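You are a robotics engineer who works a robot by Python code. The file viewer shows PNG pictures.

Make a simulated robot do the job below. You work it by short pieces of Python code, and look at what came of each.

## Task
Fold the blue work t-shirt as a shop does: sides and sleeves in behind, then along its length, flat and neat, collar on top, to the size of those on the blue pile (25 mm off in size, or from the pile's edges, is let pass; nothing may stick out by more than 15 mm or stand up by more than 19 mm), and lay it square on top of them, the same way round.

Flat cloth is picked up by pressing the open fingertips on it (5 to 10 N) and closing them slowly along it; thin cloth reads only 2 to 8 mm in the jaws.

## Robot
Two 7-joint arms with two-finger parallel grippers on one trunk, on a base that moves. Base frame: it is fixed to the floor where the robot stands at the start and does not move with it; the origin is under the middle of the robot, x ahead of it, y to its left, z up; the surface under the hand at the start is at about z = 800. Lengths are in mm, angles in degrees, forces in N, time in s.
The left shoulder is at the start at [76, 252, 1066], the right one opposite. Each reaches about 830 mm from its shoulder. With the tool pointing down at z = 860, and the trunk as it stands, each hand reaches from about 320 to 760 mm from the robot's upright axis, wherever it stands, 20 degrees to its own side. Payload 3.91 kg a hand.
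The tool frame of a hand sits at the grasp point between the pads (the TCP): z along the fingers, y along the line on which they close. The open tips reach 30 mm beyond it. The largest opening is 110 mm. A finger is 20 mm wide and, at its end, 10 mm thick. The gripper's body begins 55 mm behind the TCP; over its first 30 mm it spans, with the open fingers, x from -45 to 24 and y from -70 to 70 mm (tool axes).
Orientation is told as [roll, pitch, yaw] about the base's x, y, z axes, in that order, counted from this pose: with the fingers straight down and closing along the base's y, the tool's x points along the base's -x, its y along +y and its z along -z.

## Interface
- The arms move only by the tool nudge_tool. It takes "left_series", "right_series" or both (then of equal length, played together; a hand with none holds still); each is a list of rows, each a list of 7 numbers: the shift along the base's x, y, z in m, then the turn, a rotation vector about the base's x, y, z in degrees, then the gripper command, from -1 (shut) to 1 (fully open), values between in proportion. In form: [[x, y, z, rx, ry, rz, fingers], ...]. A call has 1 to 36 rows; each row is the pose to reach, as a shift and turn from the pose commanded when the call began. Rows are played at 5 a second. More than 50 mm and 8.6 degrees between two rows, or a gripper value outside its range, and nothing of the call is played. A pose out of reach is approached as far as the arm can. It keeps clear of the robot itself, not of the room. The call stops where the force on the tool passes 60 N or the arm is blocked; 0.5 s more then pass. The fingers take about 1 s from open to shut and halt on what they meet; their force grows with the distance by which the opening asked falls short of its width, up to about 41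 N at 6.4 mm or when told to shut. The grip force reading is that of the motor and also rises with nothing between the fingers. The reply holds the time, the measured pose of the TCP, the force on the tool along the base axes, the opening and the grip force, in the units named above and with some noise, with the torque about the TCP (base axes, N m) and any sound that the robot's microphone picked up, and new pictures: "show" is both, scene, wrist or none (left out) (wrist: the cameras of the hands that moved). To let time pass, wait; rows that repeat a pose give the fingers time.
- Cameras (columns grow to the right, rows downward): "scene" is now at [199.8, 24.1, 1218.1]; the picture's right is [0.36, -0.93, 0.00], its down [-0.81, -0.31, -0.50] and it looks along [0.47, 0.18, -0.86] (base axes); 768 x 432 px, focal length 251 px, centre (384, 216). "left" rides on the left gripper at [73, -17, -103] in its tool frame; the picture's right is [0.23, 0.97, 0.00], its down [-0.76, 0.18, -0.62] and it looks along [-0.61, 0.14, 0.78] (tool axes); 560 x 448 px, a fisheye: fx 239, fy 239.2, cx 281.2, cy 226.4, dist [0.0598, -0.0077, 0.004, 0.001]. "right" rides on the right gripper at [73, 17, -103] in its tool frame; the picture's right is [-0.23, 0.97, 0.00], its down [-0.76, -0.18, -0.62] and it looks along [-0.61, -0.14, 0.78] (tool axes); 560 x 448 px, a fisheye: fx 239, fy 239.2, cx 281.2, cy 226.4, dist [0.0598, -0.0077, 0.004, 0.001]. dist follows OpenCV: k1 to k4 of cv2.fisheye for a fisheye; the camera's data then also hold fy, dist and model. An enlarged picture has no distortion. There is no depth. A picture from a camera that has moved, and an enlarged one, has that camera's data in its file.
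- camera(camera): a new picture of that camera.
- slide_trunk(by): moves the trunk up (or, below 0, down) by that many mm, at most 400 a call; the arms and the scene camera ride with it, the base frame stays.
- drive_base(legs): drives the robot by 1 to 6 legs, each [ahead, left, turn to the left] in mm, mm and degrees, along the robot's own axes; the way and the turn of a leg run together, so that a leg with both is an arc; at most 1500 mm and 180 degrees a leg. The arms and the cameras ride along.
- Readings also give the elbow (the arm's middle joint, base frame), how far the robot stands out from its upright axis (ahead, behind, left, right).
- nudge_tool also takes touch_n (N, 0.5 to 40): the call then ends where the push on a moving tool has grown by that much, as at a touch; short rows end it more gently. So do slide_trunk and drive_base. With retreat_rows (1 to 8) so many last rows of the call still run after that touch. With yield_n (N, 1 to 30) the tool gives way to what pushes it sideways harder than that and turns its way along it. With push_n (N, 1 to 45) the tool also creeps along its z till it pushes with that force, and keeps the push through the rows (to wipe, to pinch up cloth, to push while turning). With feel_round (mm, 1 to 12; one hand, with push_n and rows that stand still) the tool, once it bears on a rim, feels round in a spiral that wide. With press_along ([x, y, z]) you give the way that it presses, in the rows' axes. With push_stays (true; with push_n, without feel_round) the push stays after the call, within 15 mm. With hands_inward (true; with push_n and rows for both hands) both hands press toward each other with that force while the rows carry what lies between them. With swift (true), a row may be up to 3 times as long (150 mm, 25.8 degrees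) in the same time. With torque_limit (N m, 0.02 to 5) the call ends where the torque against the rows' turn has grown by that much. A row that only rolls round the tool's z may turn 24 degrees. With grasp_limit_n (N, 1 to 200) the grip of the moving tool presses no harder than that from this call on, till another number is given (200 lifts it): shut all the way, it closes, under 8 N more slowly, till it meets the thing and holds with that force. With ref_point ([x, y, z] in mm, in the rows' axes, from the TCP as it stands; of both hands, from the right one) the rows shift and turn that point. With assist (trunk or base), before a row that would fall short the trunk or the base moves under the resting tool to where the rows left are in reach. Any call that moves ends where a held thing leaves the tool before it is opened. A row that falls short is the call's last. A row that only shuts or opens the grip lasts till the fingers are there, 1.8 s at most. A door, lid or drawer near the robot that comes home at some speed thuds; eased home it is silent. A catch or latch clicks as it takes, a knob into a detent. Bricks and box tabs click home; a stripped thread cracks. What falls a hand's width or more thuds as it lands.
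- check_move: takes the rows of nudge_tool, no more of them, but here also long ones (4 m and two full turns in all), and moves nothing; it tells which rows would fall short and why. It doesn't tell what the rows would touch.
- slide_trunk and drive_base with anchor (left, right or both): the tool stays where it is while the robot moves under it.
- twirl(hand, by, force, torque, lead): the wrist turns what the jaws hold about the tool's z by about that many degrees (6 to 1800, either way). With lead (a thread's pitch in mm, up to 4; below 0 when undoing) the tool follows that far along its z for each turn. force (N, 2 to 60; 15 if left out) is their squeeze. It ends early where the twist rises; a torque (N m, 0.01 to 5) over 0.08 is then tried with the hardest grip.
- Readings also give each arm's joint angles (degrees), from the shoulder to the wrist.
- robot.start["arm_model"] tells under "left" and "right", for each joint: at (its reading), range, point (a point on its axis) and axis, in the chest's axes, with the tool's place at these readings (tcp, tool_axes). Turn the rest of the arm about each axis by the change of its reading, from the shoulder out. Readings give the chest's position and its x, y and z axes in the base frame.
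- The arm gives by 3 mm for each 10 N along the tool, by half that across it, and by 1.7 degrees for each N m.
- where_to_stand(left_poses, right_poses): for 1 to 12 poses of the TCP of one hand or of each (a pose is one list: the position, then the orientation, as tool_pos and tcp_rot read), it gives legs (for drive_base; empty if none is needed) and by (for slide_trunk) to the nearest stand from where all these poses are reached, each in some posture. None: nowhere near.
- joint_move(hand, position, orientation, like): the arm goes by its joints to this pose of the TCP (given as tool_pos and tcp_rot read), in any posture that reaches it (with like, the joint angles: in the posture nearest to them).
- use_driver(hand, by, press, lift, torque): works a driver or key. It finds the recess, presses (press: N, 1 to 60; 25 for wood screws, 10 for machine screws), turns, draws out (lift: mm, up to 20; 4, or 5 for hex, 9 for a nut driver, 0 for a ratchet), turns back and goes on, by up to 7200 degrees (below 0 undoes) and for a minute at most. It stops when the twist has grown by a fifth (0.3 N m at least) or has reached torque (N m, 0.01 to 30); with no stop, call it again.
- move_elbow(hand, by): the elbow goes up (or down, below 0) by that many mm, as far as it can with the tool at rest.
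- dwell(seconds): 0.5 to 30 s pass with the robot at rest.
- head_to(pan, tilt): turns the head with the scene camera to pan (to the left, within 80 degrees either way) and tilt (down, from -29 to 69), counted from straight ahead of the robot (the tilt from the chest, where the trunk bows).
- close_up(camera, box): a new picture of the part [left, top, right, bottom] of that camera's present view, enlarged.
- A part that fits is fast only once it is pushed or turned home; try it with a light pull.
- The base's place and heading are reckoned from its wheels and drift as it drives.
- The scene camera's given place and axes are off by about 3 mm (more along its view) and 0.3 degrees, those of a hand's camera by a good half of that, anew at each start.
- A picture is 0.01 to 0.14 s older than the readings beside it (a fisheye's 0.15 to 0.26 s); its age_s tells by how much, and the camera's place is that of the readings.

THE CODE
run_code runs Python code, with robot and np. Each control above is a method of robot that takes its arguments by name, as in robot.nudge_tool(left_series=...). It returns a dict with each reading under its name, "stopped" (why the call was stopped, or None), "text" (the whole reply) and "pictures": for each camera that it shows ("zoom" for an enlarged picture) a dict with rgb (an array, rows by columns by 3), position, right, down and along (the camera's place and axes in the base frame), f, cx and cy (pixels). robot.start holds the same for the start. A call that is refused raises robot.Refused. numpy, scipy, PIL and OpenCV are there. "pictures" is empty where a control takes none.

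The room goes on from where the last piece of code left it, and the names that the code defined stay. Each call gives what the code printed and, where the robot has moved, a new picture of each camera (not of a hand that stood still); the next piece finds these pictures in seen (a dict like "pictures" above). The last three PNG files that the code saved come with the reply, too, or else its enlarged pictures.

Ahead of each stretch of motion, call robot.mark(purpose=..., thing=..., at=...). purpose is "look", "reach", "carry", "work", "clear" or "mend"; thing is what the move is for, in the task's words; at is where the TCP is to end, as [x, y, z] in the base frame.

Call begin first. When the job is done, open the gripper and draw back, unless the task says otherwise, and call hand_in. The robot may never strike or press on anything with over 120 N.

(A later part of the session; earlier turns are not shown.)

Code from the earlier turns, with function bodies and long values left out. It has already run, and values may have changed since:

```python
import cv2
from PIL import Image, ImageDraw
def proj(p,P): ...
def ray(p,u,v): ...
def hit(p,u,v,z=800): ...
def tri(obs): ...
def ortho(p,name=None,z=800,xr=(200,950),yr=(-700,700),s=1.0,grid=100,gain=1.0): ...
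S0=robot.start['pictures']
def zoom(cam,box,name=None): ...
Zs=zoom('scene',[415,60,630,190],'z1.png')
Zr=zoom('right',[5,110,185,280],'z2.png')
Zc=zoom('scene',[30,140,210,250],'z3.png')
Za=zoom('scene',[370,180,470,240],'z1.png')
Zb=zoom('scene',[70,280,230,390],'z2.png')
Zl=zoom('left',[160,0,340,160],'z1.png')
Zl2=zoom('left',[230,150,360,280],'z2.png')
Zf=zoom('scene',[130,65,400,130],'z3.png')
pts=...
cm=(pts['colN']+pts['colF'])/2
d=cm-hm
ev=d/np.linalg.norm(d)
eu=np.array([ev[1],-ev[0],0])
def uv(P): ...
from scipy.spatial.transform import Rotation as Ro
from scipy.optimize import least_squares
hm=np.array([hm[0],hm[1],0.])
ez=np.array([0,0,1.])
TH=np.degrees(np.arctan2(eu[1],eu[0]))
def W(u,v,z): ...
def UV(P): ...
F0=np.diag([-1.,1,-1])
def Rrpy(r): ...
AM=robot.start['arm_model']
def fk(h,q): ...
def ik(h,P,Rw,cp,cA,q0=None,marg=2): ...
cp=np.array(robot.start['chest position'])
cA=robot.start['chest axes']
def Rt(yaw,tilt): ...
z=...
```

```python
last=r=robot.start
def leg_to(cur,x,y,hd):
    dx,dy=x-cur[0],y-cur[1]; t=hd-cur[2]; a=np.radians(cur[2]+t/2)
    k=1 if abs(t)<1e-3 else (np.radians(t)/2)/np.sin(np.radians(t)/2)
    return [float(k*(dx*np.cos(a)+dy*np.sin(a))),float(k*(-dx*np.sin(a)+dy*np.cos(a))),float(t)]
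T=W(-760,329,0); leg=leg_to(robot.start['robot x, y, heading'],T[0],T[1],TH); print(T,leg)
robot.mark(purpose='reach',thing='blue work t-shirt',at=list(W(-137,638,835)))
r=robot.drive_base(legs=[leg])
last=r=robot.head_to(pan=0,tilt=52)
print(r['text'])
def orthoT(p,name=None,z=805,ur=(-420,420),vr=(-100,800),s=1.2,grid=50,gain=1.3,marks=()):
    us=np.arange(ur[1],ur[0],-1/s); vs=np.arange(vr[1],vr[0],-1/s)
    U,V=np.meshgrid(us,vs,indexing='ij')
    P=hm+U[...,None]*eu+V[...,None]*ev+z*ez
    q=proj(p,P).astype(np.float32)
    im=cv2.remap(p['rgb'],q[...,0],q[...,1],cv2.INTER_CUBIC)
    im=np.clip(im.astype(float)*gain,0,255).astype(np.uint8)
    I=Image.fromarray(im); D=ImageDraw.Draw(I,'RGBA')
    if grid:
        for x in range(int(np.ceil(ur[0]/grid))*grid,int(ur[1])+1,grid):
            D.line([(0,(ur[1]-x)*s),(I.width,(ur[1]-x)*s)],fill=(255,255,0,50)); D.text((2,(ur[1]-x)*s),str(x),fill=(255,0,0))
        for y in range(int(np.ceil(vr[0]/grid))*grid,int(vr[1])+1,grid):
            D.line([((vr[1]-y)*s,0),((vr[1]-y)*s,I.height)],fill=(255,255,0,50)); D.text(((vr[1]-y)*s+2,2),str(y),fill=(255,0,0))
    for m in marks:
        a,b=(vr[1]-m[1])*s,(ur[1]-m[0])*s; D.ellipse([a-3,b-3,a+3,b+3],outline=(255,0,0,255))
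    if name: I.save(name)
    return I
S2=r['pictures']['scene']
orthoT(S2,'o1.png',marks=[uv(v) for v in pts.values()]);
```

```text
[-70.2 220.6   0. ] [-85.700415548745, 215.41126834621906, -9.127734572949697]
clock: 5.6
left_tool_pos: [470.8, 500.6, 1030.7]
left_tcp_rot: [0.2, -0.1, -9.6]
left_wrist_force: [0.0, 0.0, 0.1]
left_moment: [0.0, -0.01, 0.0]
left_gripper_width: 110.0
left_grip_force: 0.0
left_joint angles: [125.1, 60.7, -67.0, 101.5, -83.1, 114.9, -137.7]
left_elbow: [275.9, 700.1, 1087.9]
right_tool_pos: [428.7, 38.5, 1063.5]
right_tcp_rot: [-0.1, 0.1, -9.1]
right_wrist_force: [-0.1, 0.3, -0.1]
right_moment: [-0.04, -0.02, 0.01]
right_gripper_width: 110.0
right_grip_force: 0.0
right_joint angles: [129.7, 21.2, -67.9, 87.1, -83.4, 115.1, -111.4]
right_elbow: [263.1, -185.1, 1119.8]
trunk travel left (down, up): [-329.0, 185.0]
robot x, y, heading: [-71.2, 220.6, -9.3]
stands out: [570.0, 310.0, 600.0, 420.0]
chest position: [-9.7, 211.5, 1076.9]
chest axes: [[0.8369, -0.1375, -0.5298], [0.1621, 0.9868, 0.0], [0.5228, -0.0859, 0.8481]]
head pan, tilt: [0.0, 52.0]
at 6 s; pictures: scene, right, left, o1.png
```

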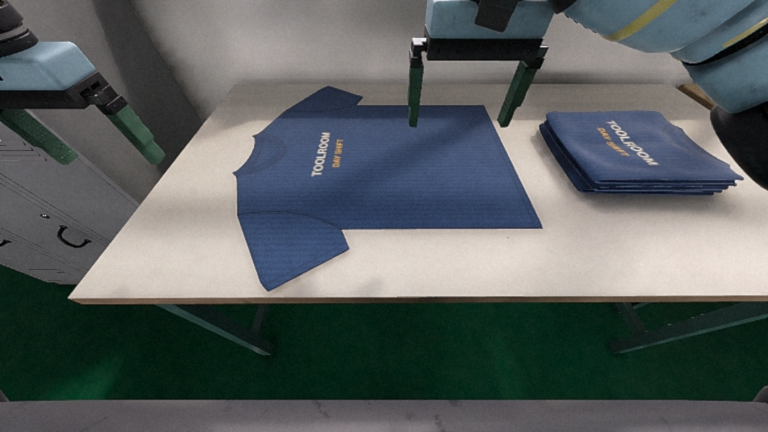

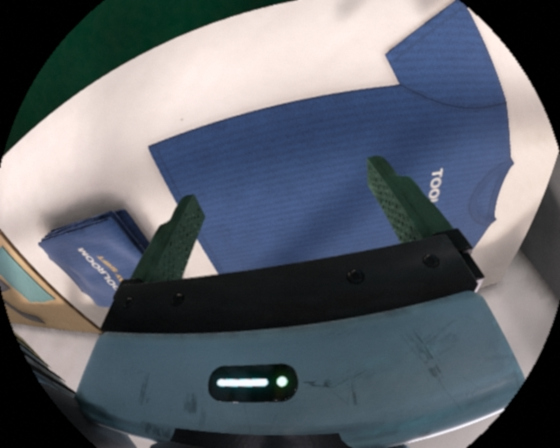

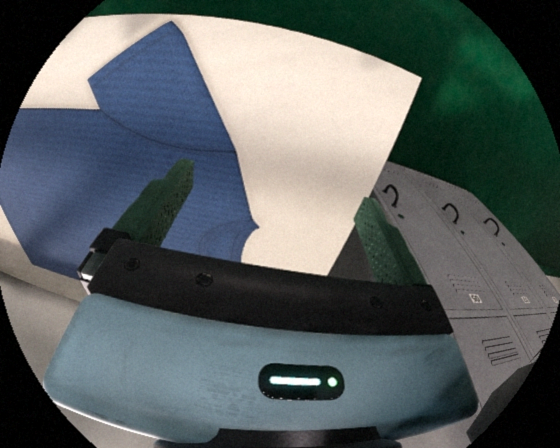

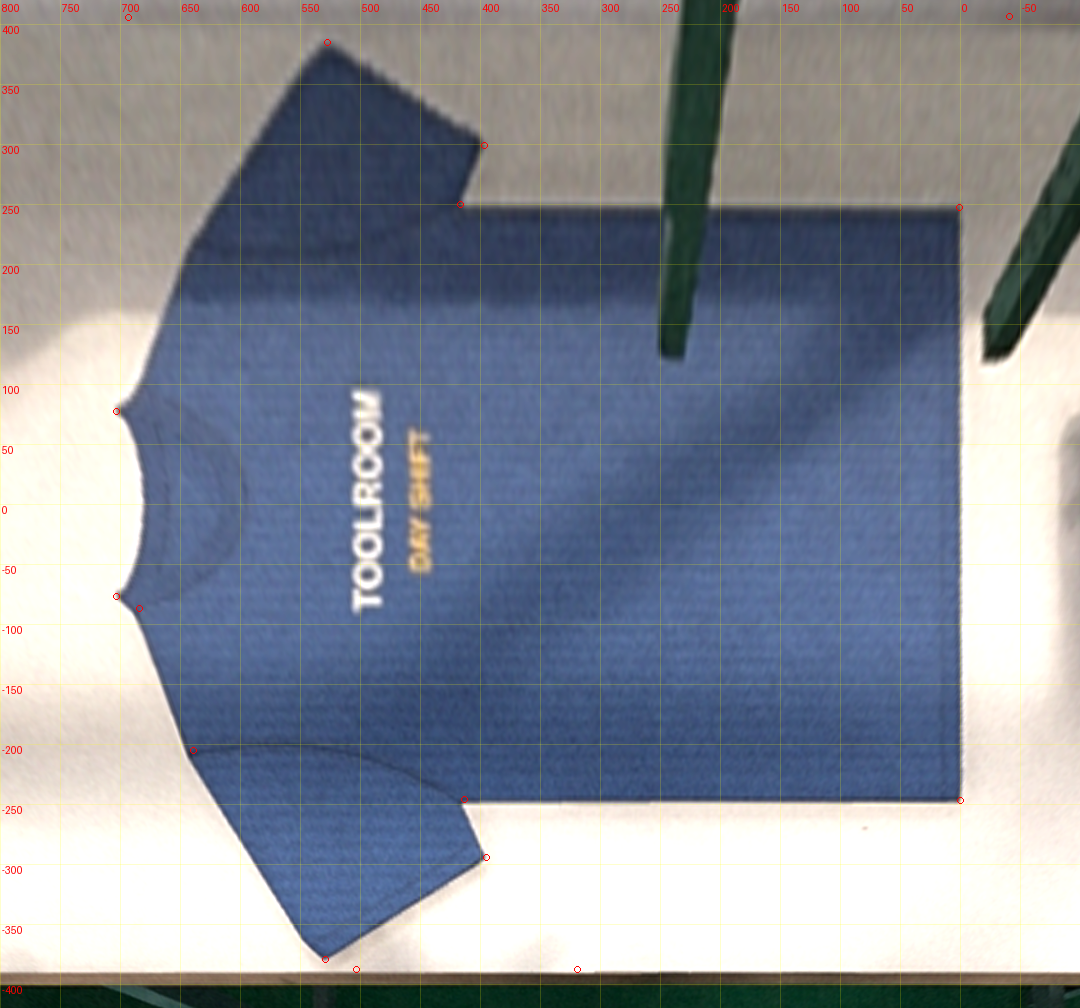

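```python
H=('left','right')
def cur(h): return np.array(last[h+'_tool_pos'],float),Rrpy(last[h+'_tcp_rot'])
def RT(yaw,tu=0,tv=0):
    # yaw in table axes; tu: fingers lean toward +u, tv: fingers lean toward +v
    return Ro.from_rotvec(ez*TH,degrees=True)*Ro.from_rotvec([tv,-tu,0],degrees=True)*Ro.from_rotvec([0,0,yaw],degrees=True)
def tcp_of(tip,R): return W(*tip)+R.apply([0,0,30.])
def tip_now(h):
    P,R=cur(h); return UV(P-R.apply([0,0,30.]))
def mkrows(h,poses,base=None):
    P0,R0=cur(h) if base is None else base
    return [[*map(float,(P-P0)/1000),*map(float,(R*R0.inv()).as_rotvec(degrees=True)),float(np.clip(w/55-1,-1,1))] for P,R,w in poses]
def path(keys,n,ease=False):
    # keys: rows of (u,v,z of fingertips, yaw,tu,tv,width); n rows per segment
    out=[]; keys=np.array(keys,float)
    for i in range(len(keys)-1):
        m=n[i] if hasattr(n,'__len__') else n
        for j in range(1,m+1):
            out.append(keys[i]+(keys[i+1]-keys[i])*j/m)
    return np.array(out)
def poses(K): return [(tcp_of(k[:3],RT(*k[3:6])),RT(*k[3:6]),k[6]) for k in K]
def rep(r):
    print('stopped',r['stopped'],'t',r['clock'])
    for h in H: print(h,'tip',tip_now(h),'rot',r[h+'_tcp_rot'],'F(uvz)',np.array([np.dot(r[h+'_wrist_force'],e) for e in (eu,ev,ez)]),'w',r[h+'_gripper_width'],'g',r[h+'_grip_force'],'q',r[h+'_joint angles'])
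def series(KL,KR):
    a={}
    if KL is not None: a['left_series']=mkrows('left',poses(KL))
    if KR is not None: a['right_series']=mkrows('right',poses(KR))
    return a
def chk(KL,KR): 
    t=robot.check_move(**series(KL,KR))['text']; print(t); return t
def go(KL,KR,**kw):
    global last
    r=robot.nudge_tool(**series(KL,KR),**kw); last=r; rep(r); return r
tl,tr=tip_now('left'),tip_now('right'); print(tl,tr)
KL=path([[*tl,0,0,0,110],[-150,645,900,70,0,0,60],[-137,640,828,90,0,0,50]],[23,9])
KR=path([[*tr,0,0,0,110],[-150,45,910,-194,0,0,60],[-137,20,828,-270,0,0,50]],[23,9])
chk(KL,KR)
```

```text
[-270.2  691.4 1000.7] [-238.6  228.3 1033.5]
right hand would fall short: row 22, 23, 24, 25, 26, 27, 28, 29, 30, 31, 32 (row 22: joint 7 at its end (1 is at the shoulder); short by 4.0 mm and 142.0 degrees; another posture of the arm reaches the last pose; with assist the robot looks for a place from which the rows are in reach)
at 6 s; pictures: scene
```

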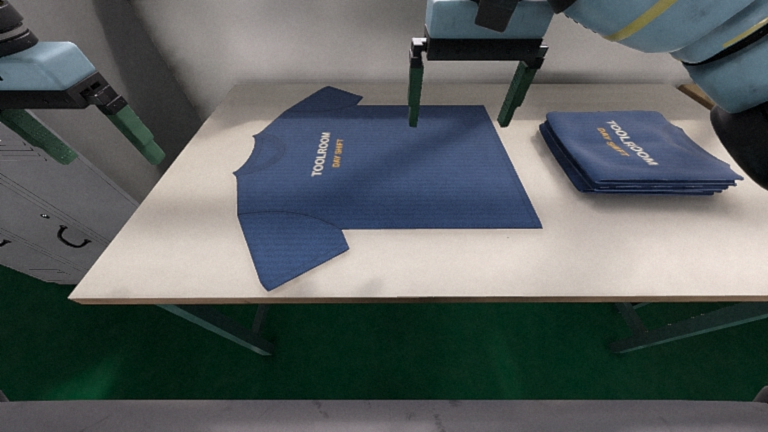

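```python
def mkrows(h,poses,base=None):
    P0,R0=cur(h) if base is None else base
    out=[]; prev=np.zeros(3)
    for P,R,w in poses:
        rv=(R*R0.inv()).as_rotvec(degrees=True); n=np.linalg.norm(rv)
        if n>1e-6:
            alt=rv*(n-360)/n
            if np.linalg.norm(alt-prev)<np.linalg.norm(rv-prev): rv=alt
        prev=rv
        out.append([*map(float,(P-P0)/1000),*map(float,rv),float(np.clip(w/55-1,-1,1))])
    return out
t=chk(KL,KR)
```

```text
every row is in reach
at 6 s; pictures: scene
```

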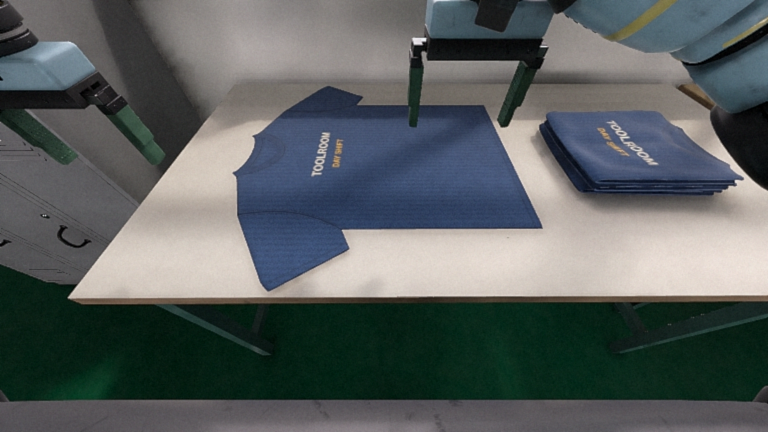

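```python
robot.mark(purpose='reach',thing='blue work t-shirt',at=list(W(-137,640,858)))
r=go(KL,KR,show='both')
p=r['pictures']
orthoT(p['left'],'o1.png',ur=(-260,-20),vr=(540,740),s=3,grid=20,gain=1,marks=[uv(v) for v in pts.values()]+[(-137,640)])
orthoT(p['right'],'o2.png',ur=(-270,-20),vr=(-60,140),s=3,grid=20,gain=1,marks=[uv(v) for v in pts.values()]+[(-137,20)]);
```

```text
stopped None t 12.5
left tip [-137.1  639.7  828. ] rot [0.0, -0.1, 80.8] F(uvz) [ 1.8  1.3 -0.4] w 51.4 g 0.0 q [117.0, 41.5, -85.0, 73.9, -94.2, 90.8, -57.6]
right tip [-137.1   20.3  827.5] rot [0.1, 0.0, 80.6] F(uvz) [ 0.4  0.4 -0.2] w 48.9 g 0.0 q [128.7, 39.9, -105.5, 73.3, -81.6, 81.0, 122.0]
at 13 s; pictures: scene, right, left, o1.png, o2.png
```

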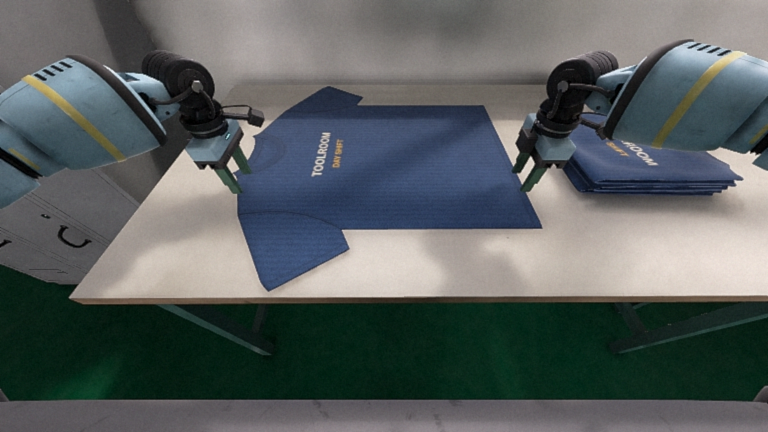

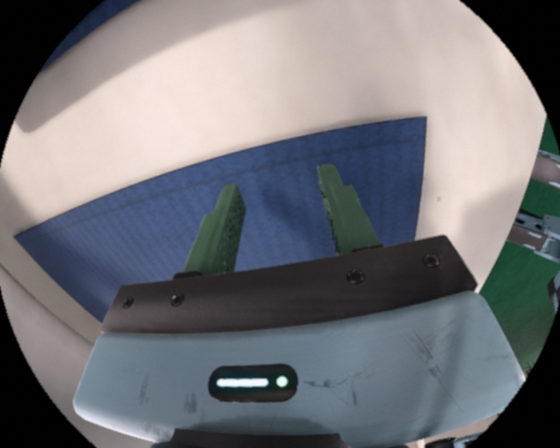

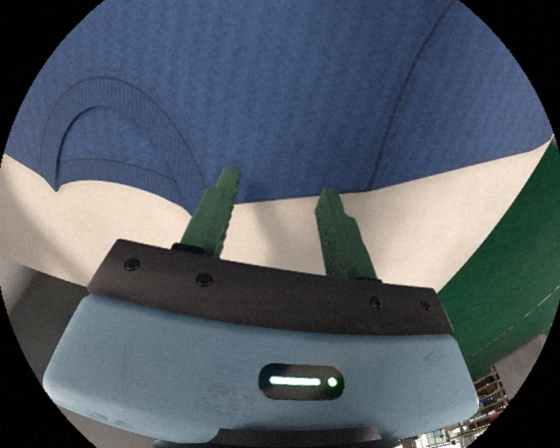

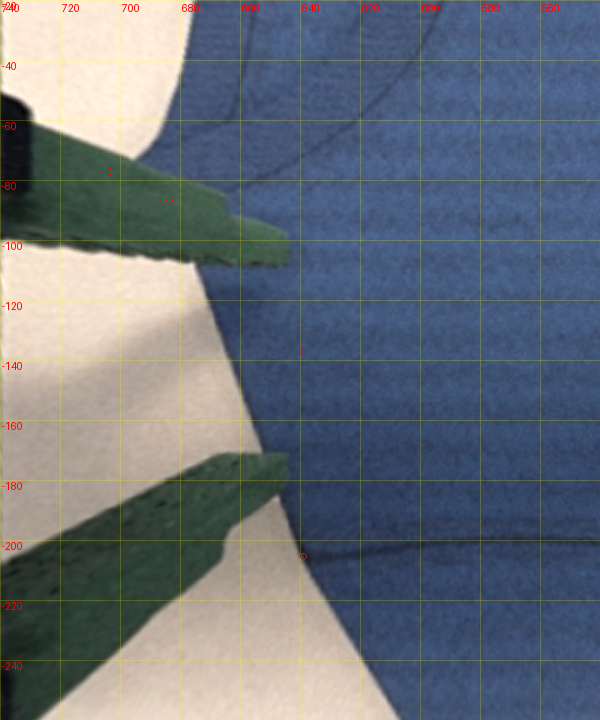

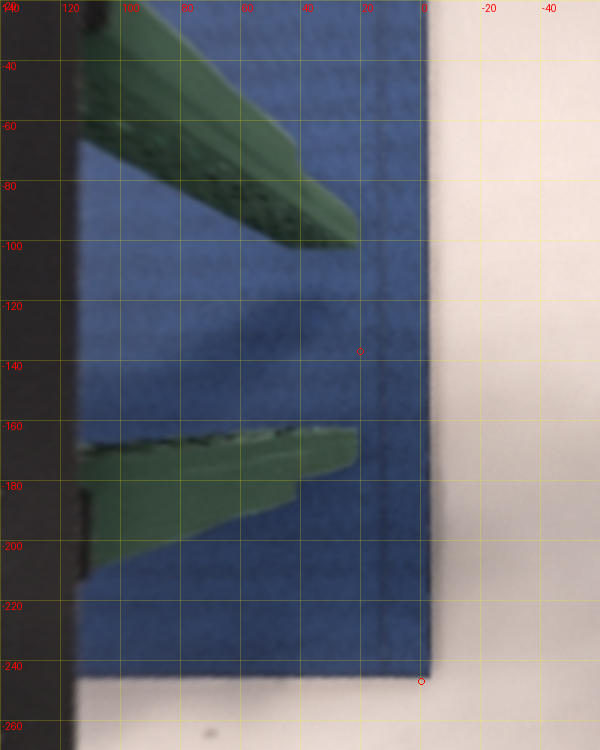

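```python
robot.mark(purpose='reach',thing='blue work t-shirt',at=list(W(-137,640,833)))
KL=path([[*tip_now('left'),90,0,0,50],[-136,640,812,90,0,0,50],[-136,640,798,90,0,0,50]],[2,6])
KR=path([[*tip_now('right'),90,0,0,50],[-135,18,812,90,0,0,50],[-135,18,798,90,0,0,50]],[2,6])
r=go(KL,KR,touch_n=3)
print(r['text'])
```

```text
stopped stopped in row 8 (left hand): the force on the tool changed by as much as was asked; the commanded pose now lies on the row's line, as far along as the tool got t 15.1
left tip [-136.3  639.9  800.8] rot [-0.2, -0.1, 80.7] F(uvz) [-0.1 -0.   1.5] w 50.4 g 0.1 q [115.8, 41.4, -87.4, 73.4, -94.3, 87.1, -57.9]
right tip [-135.2   17.5  801.1] rot [0.1, 0.0, 81.2] F(uvz) [ 0.1 -0.2  1.3] w 48.9 g 0.0 q [127.2, 39.3, -107.6, 72.0, -81.5, 77.8, 120.6]
clock: 15.1
left_tool_pos: [594.8, 428.6, 830.8]
left_tcp_rot: [-0.2, -0.1, 80.7]
left_wrist_force: [-0.1, 0.0, 1.5]
left_moment: [-0.02, -0.06, 0.0]
left_gripper_width: 50.4
left_grip_force: 0.1
left_joint angles: [115.8, 41.4, -87.4, 73.4, -94.3, 87.1, -57.9]
left_elbow: [344.9, 609.0, 1038.0]
right_tool_pos: [497.3, -186.1, 831.1]
right_tcp_rot: [0.1, 0.0, 81.2]
right_wrist_force: [0.1, -0.2, 1.3]
right_moment: [0.0, -0.03, 0.0]
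right_gripper_width: 48.9
right_grip_force: 0.0
right_joint angles: [127.2, 39.3, -107.6, 72.0, -81.5, 77.8, 120.6]
right_elbow: [206.9, -270.8, 1082.1]
left joints allow a turn about the tool's z of: [110.0, -230.0]
right joints allow a turn about the tool's z of: [50.0, -290.0]
trunk travel left (down, up): [-329.0, 185.0]
robot x, y, heading: [-71.2, 220.6, -9.3]
stands out: [680.0, 310.0, 520.0, 520.0]
chest position: [-9.9, 211.3, 1076.4]
chest axes: [[0.8368, -0.1374, -0.53], [0.1621, 0.9868, 0.0], [0.523, -0.0859, 0.848]]
head pan, tilt: [0.0, 52.0]
stopped in row 8 (left hand): the force on the tool changed by as much as was asked; the commanded pose now lies on the row's line, as far along as the tool got
at 15 s; pictures: scene, right, left
```

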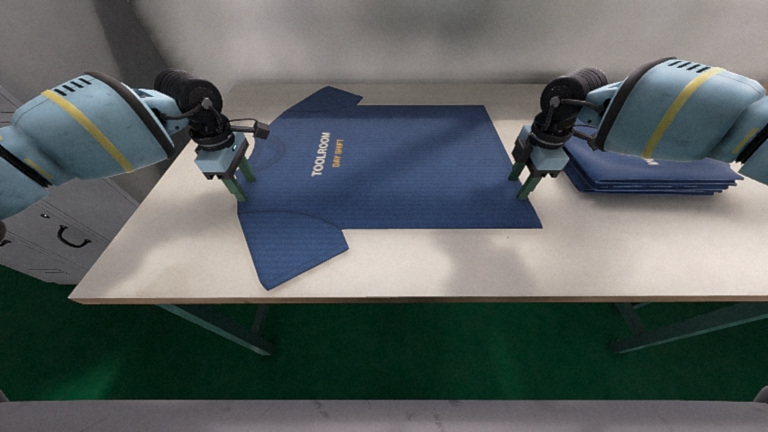

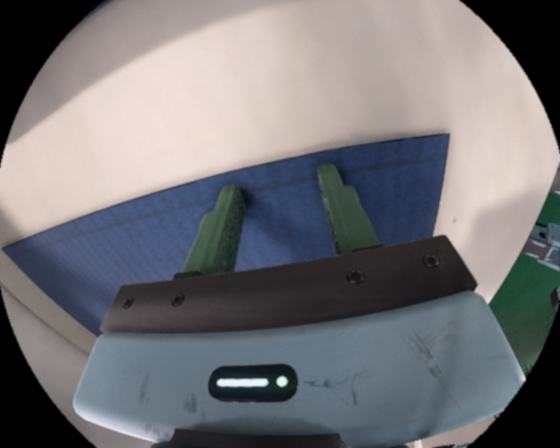

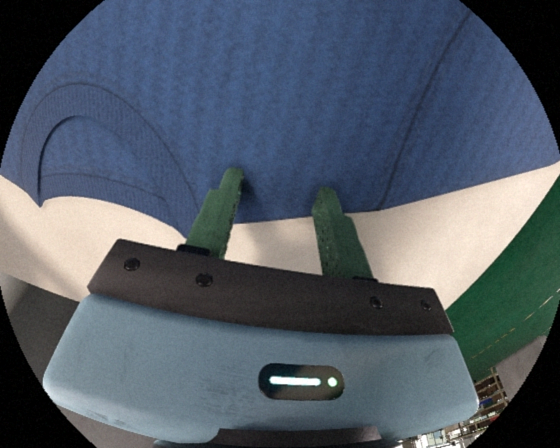

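```python
def pinch(w0=50,n=10,push=7.5,hands=H,still=4):
    global last
    ws=[w0]*still+list(np.linspace(w0,0,n+1)[1:])+[0]
    rows=[[0,0,0,0,0,0,float(w/55-1)] for w in ws]
    r=robot.nudge_tool(**{h+'_series':rows for h in hands},push_n=push,show='both'); last=r; rep(r); return r
robot.mark(purpose='work',thing='blue work t-shirt',at=list(W(-136,640,830)))
r=pinch()
print(r['text'].split('head pan')[1])
zoom('right',[200,100,380,260],'z1.png'); zoom('left',[190,110,370,270],'z2.png');
```

```text
stopped stopped in row 13 (left hand): the held thing left the tool; the commanded pose is now the measured one t 20.0
left tip [-134.8  639.7  801.2] rot [-0.3, 0.2, 81.2] F(uvz) [-0.2 -0.5  1.7] w 5.6 g 3.1 q [115.6, 41.4, -87.1, 73.2, -94.2, 87.0, -57.7]
right tip [-134.    18.7  800.9] rot [-0.3, -0.1, 81.1] F(uvz) [0.1 0.7 1.8] w 3.9 g 40.8 q [127.1, 39.3, -107.3, 72.2, -81.8, 77.5, 121.0]
, tilt: [0.0, 52.0]
stopped in row 13 (left hand): the held thing left the tool; the commanded pose is now the measured one
at 21 s; pictures: scene, right, left, z1.png, z2.png
```

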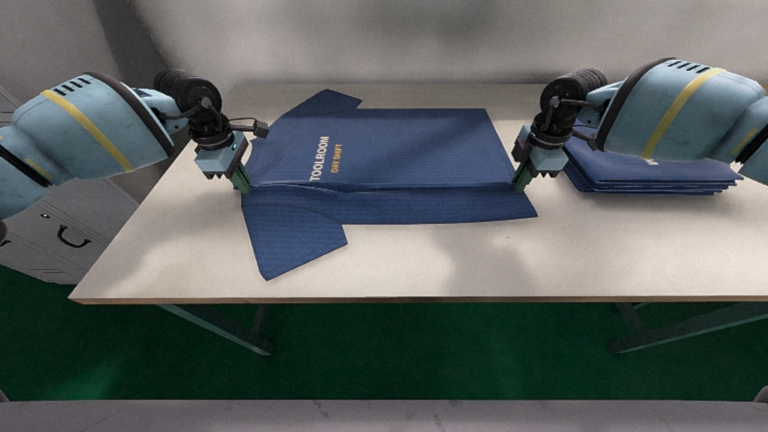

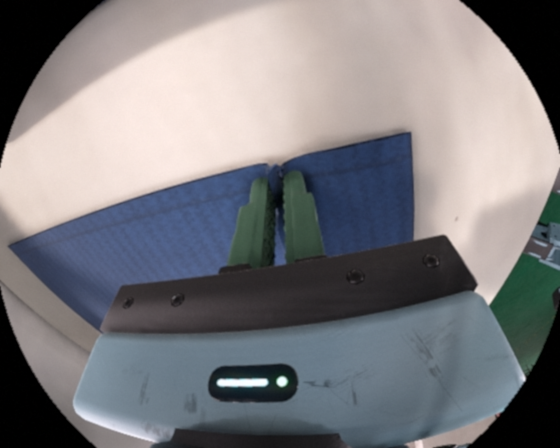

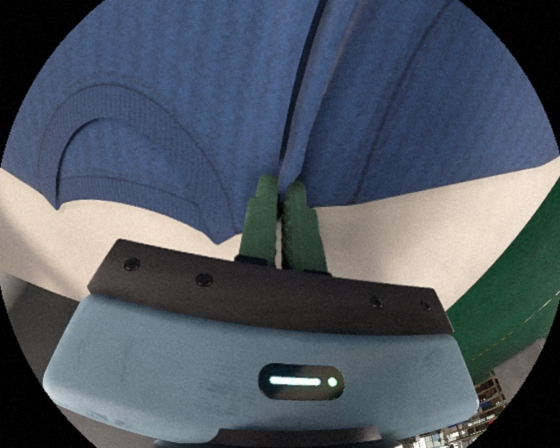

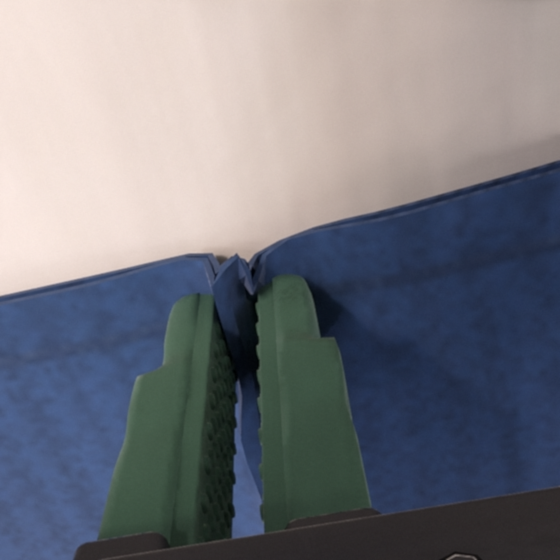

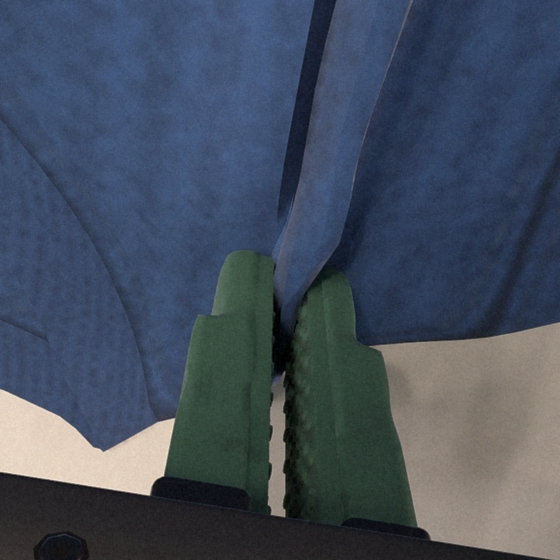

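```python
robot.mark(purpose='work',thing='blue work t-shirt',at=list(W(-120,642,910)))
tl,tr=tip_now('left'),tip_now('right')
KL=path([[*tl,90,0,0,0],[*tl,90,0,0,0],[-120,641,880,90,6,0,0]],[2,5])
KR=path([[*tr,90,0,0,0],[*tr,90,0,0,0],[-120,17,880,90,6,0,0]],[2,5])
r=go(KL,KR,show='both')
zoom('right',[160,70,420,290],'z1.png'); zoom('scene',[200,80,580,300],'z2.png');
```

```text
stopped None t 22.4
left tip [-120.1  641.4  878.3] rot [-5.9, 0.0, 80.7] F(uvz) [-0.2 -1.4 -0.5] w 3.9 g 40.7 q [121.9, 42.7, -84.1, 75.8, -94.7, 90.5, -57.1]
right tip [-119.7   17.   879. ] rot [-5.8, 0.0, 81.0] F(uvz) [-0.1  1.  -0.8] w 3.9 g 41.0 q [133.8, 41.2, -104.4, 75.0, -82.9, 81.1, 122.3]
at 23 s; pictures: scene, right, left, z1.png, z2.png
```

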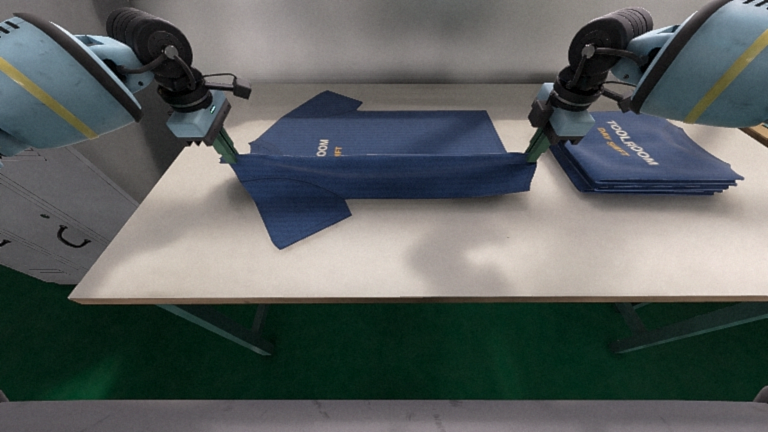

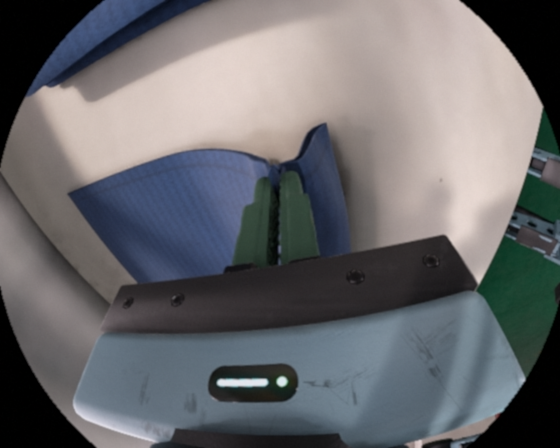

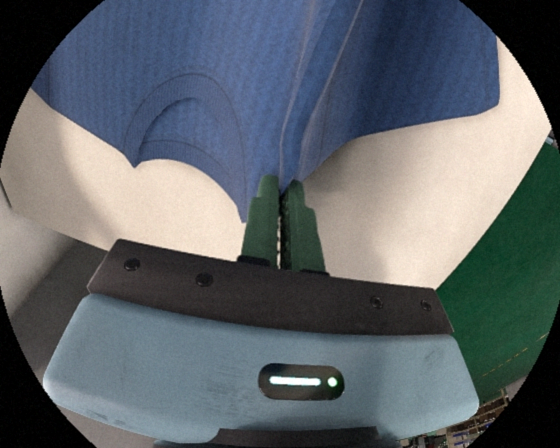

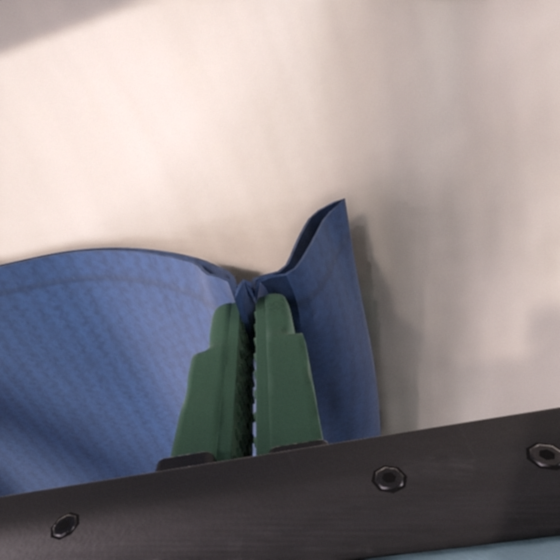

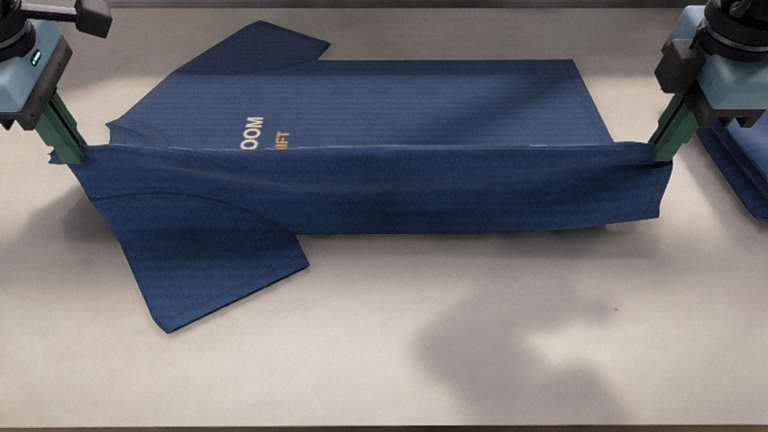

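```python
robot.mark(purpose='work',thing='blue work t-shirt',at=list(W(-58,642,1075)))
tl,tr=tip_now('left'),tip_now('right')
KL=path([[-120,641,879,90,6,0,0],[-45,641,1035,90,22,0,0],[-48,641,1045,90,24,0,0]],[9,2])
KR=KL.copy(); KR[:,1]=17
t=chk(KL,KR)
if 'every row' in t:
    r=go(KL,KR,show='both')
    zoom('scene',[200,20,580,260],'z2.png')
```

```text
every row is in reach
stopped None t 26.1
left tip [ -47.6  640.5 1045.3] rot [-24.4, 0.2, 80.7] F(uvz) [-0.6 -1.1 -0.4] w 3.9 g 41.4 q [134.7, 36.5, -78.8, 64.2, -100.1, 89.5, -63.1]
right tip [ -48.7   16.5 1045.5] rot [-24.0, 0.0, 80.6] F(uvz) [-0.2  1.3 -0.9] w 3.8 g 41.2 q [145.3, 35.7, -99.8, 63.2, -85.9, 80.7, 117.2]
at 27 s; pictures: scene, right, left, z2.png
```

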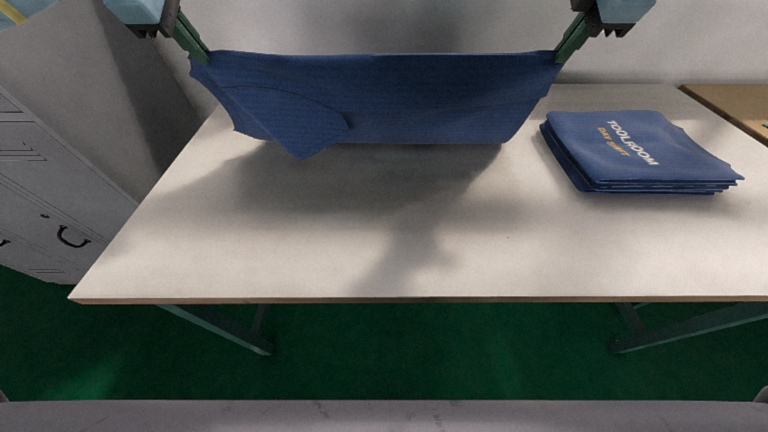

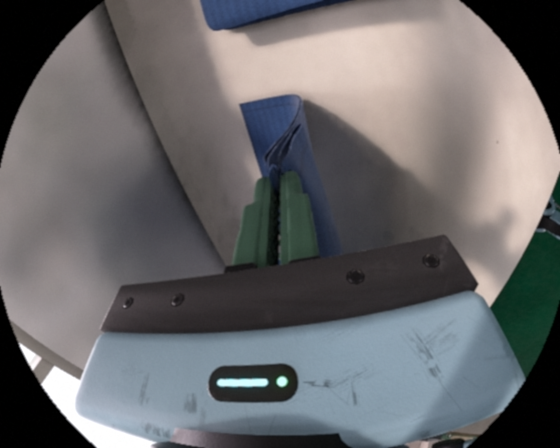

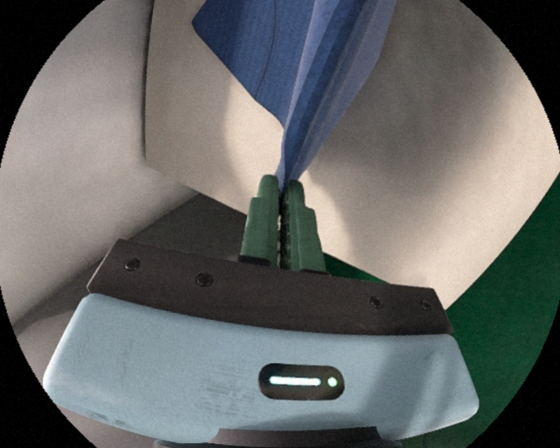

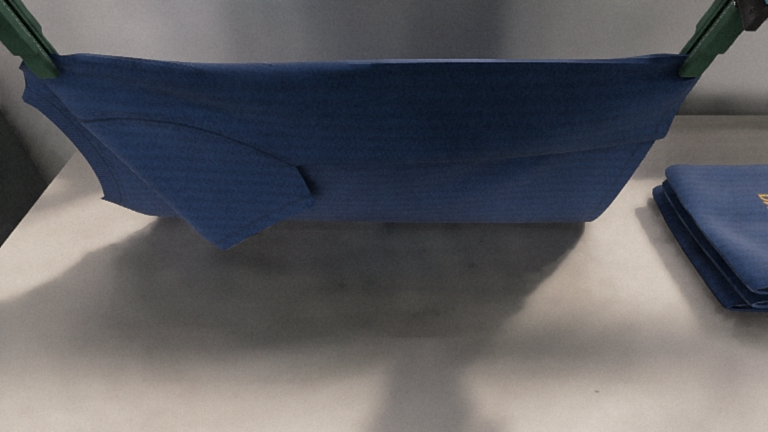

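```python
def hitv(p,u,v,vv):
    d=ray(p,u,v); t=(vv-(p['position']-hm)@ev)/(d@ev); return UV(p['position']+t*d)
def hitu(p,u,v,uu):
    d=ray(p,u,v); t=(uu-(p['position']-hm)@eu)/(d@eu); return UV(p['position']+t*d)
S=seen['scene']
print(UV(S['position']))
for vv in (520,528,535): print(hitv(S,303,160,vv))
print('body foot',UV(hit(S,440,144,803)),UV(hit(S,502,143,803)))
print('hem corner',hitv(S,547,96,0))
print('far hem',UV(hit(seen['right'],241,103,805)), 'far sleeve',UV(hit(seen['left'],192,22,805)))
Z1=zoom('right',[215,70,345,200],'z1.png');Z2=zoom('left',[180,0,400,200],'z2.png')
```

```text
[-545.   328.8 1226.9]
[-71.4 520.  838.3]
[-51.6 528.  822.1]
[-34.3 535.  807.8]
body foot [ 38.2 171.5 803. ] [ 42.1  -1.4 803. ]
hem corner [-47.4   0.  979. ]
far hem [129.6  -4.7 805. ] far sleeve [273.8 519.  805. ]
at 27 s; pictures: z1.png, z2.png
```

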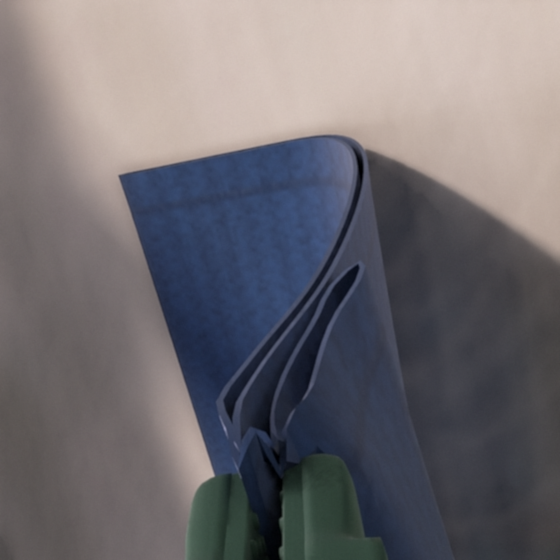

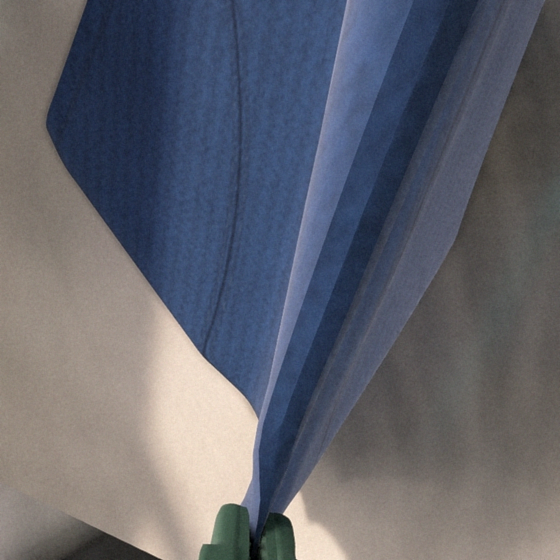

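```python
robot.mark(purpose='work',thing='blue work t-shirt',at=list(W(-328,641,838)))
KL=path([[-48,641,1045,90,24,0,0],[-85,641,1020,90,26,0,0],[-200,641,915,90,34,0,0],[-285,641,832,90,38,0,0],[-308,641,814,90,38,0,0]],[3,8,7,3])
KR=KL.copy(); KR[:,1]=17
t=chk(KL,KR)
if 'every row' in t:
    r=go(KL,KR,show='both')
    Z1=zoom('right',[160,70,420,290],'z1.png')
    orthoT(r['pictures']['scene'],'o1.png',ur=(-420,250),vr=(-100,800));
```

```text
every row is in reach
stopped None t 31.9
left tip [-308.6  640.5  814. ] rot [-37.7, 0.1, 81.0] F(uvz) [-0.5 -0.6  0.3] w 3.8 g 41.0 q [104.6, 80.0, -90.9, 143.8, -143.0, 68.6, -14.9]
right tip [-308.3   17.9  813.6] rot [-38.0, -0.2, 80.9] F(uvz) [ 0.2  0.9 -0.2] w 3.8 g 40.6 q [127.4, 78.5, -115.2, 143.4, -143.8, 65.4, 169.0]
at 32 s; pictures: scene, right, left, z1.png, o1.png
```

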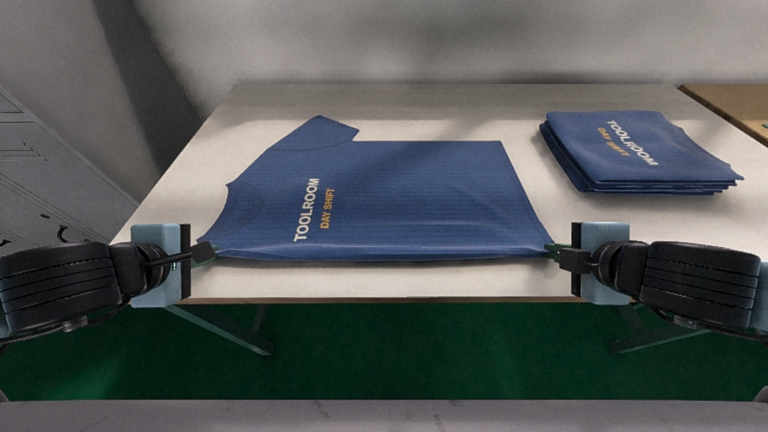

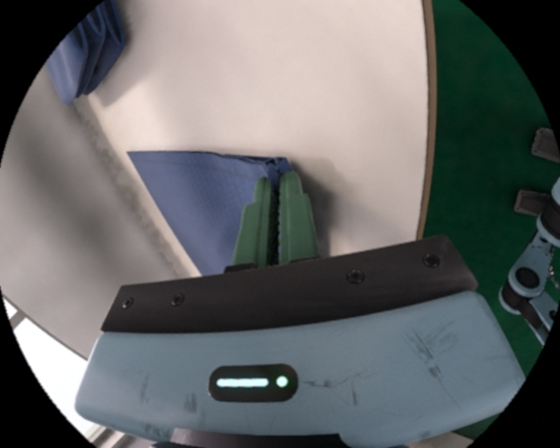

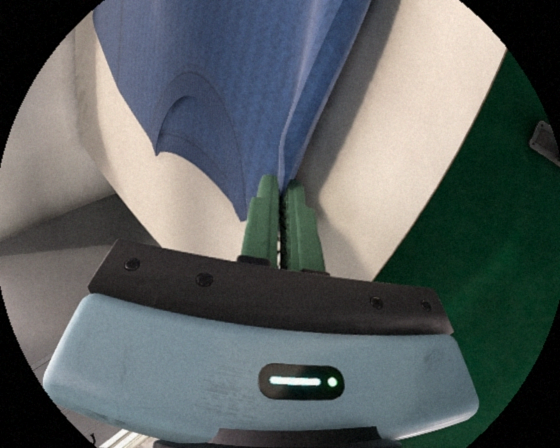

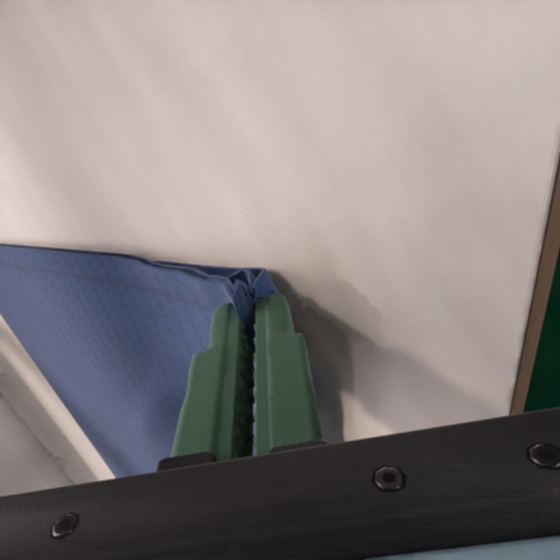

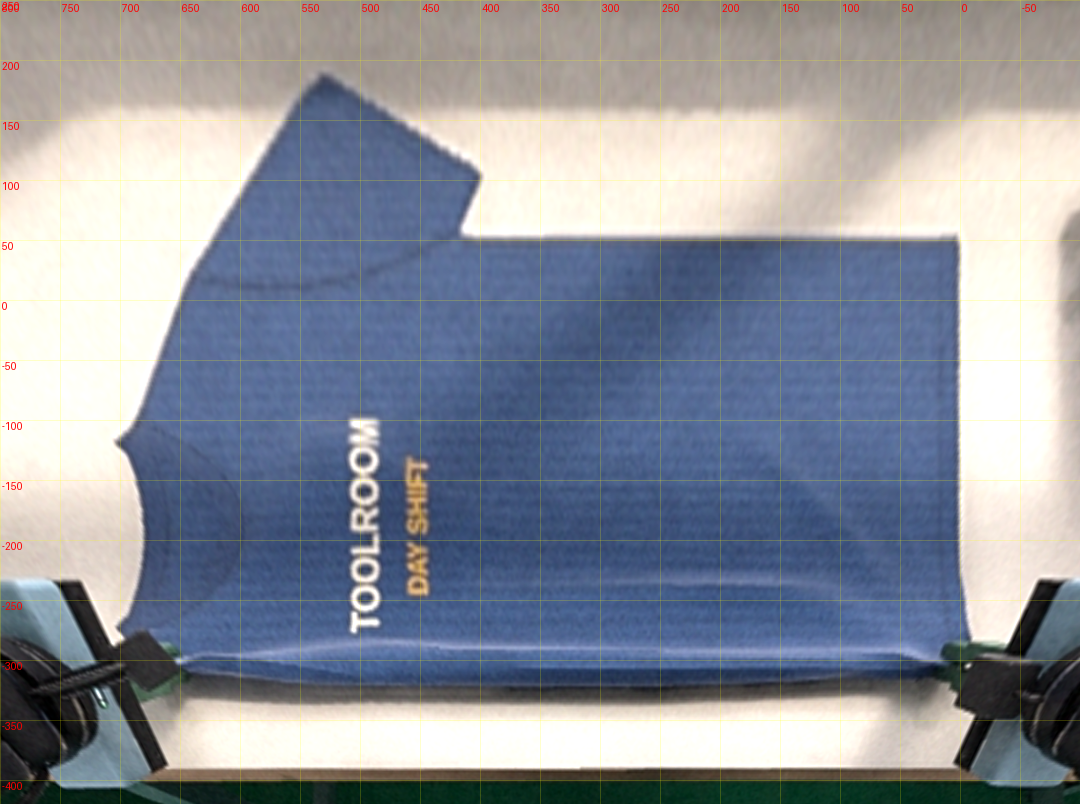

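```python
Zt=zoom('right',[400,100,560,380],'z1.png')
robot.mark(purpose='clear',thing='blue work t-shirt',at=list(W(-330,641,910)))
KL=path([[-308,641,814,90,38,0,0],[-310,641,817,90,37,0,12],[-314,641,821,90,35,0,22],[-342,641,832,90,22,0,26],[-345,641,860,90,14,0,40],[-320,641,900,90,10,0,50]],[2,2,4,2,2])
KR=KL.copy(); KR[:,1]=17
t=chk(KL,KR)
if 'every row' in t:
    r=go(KL,KR,show='both')
    Z2=zoom('scene',[170,100,590,290],'z2.png')
    orthoT(Z2,'o1.png',ur=(-420,250),vr=(-100,800));
```

```text
every row is in reach
stopped None t 35.0
left tip [-319.8  641.7  900.6] rot [-9.9, -0.1, 81.0] F(uvz) [-0.2  0.2 -0.3] w 49.9 g 0.0 q [123.8, 70.7, -81.6, 128.5, -91.8, 92.4, -32.1]
right tip [-319.5   16.8  900.1] rot [-10.0, 0.1, 81.1] F(uvz) [ 0.3  0.2 -0.3] w 49.8 g 0.1 q [146.2, 69.6, -107.3, 128.1, -88.6, 83.9, 147.3]
at 35 s; pictures: scene, right, left, z1.png, z2.png, o1.png
```

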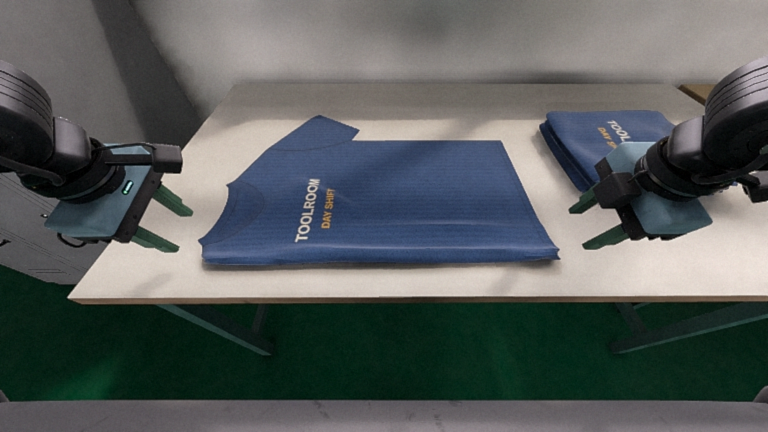

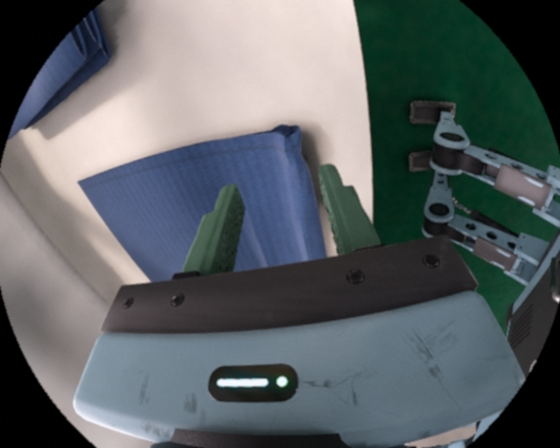

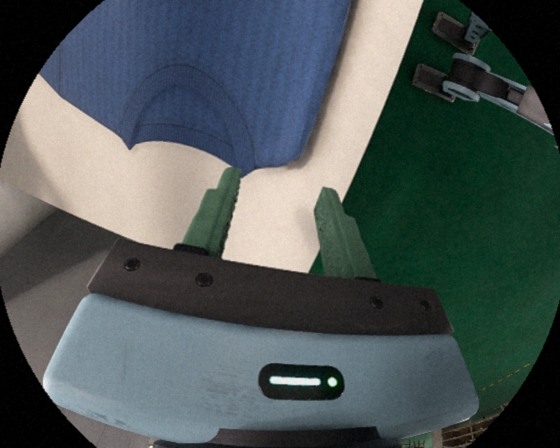

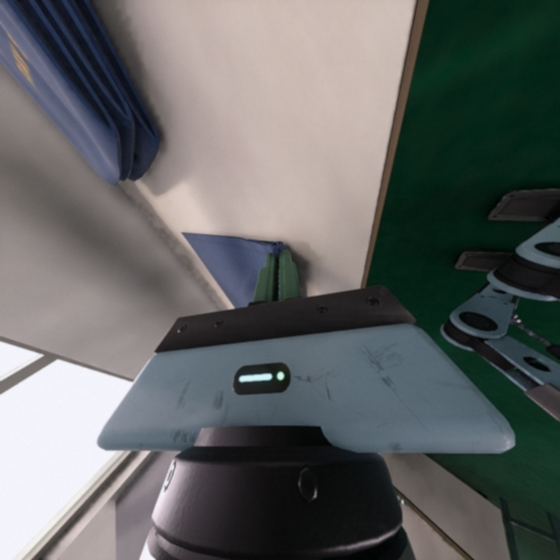

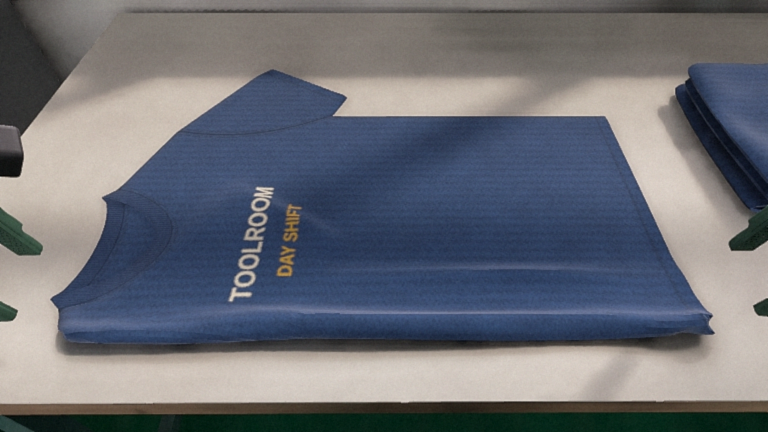

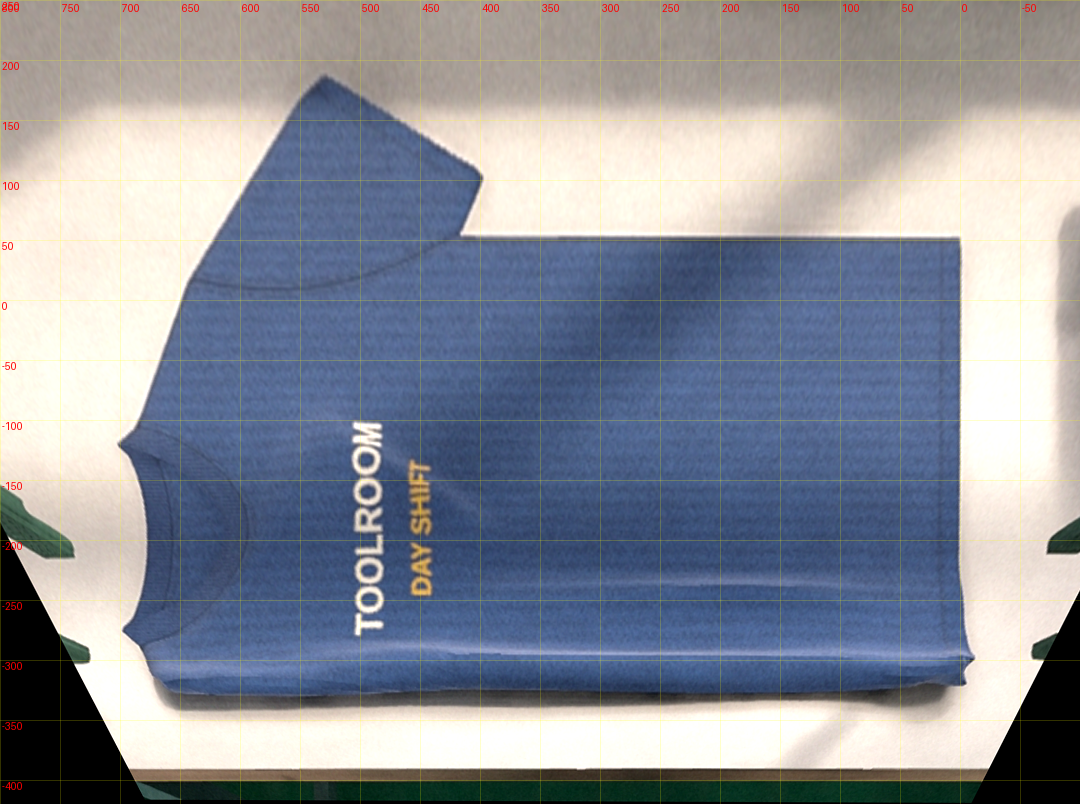

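```python
Z1=zoom('right',[230,85,340,195],'z1.png')
Z2=zoom('scene',[490,225,580,275],'z2.png')
Z3=zoom('left',[200,60,360,200],'z3.png')
```

```text
at 35 s; pictures: z1.png, z2.png, z3.png
```

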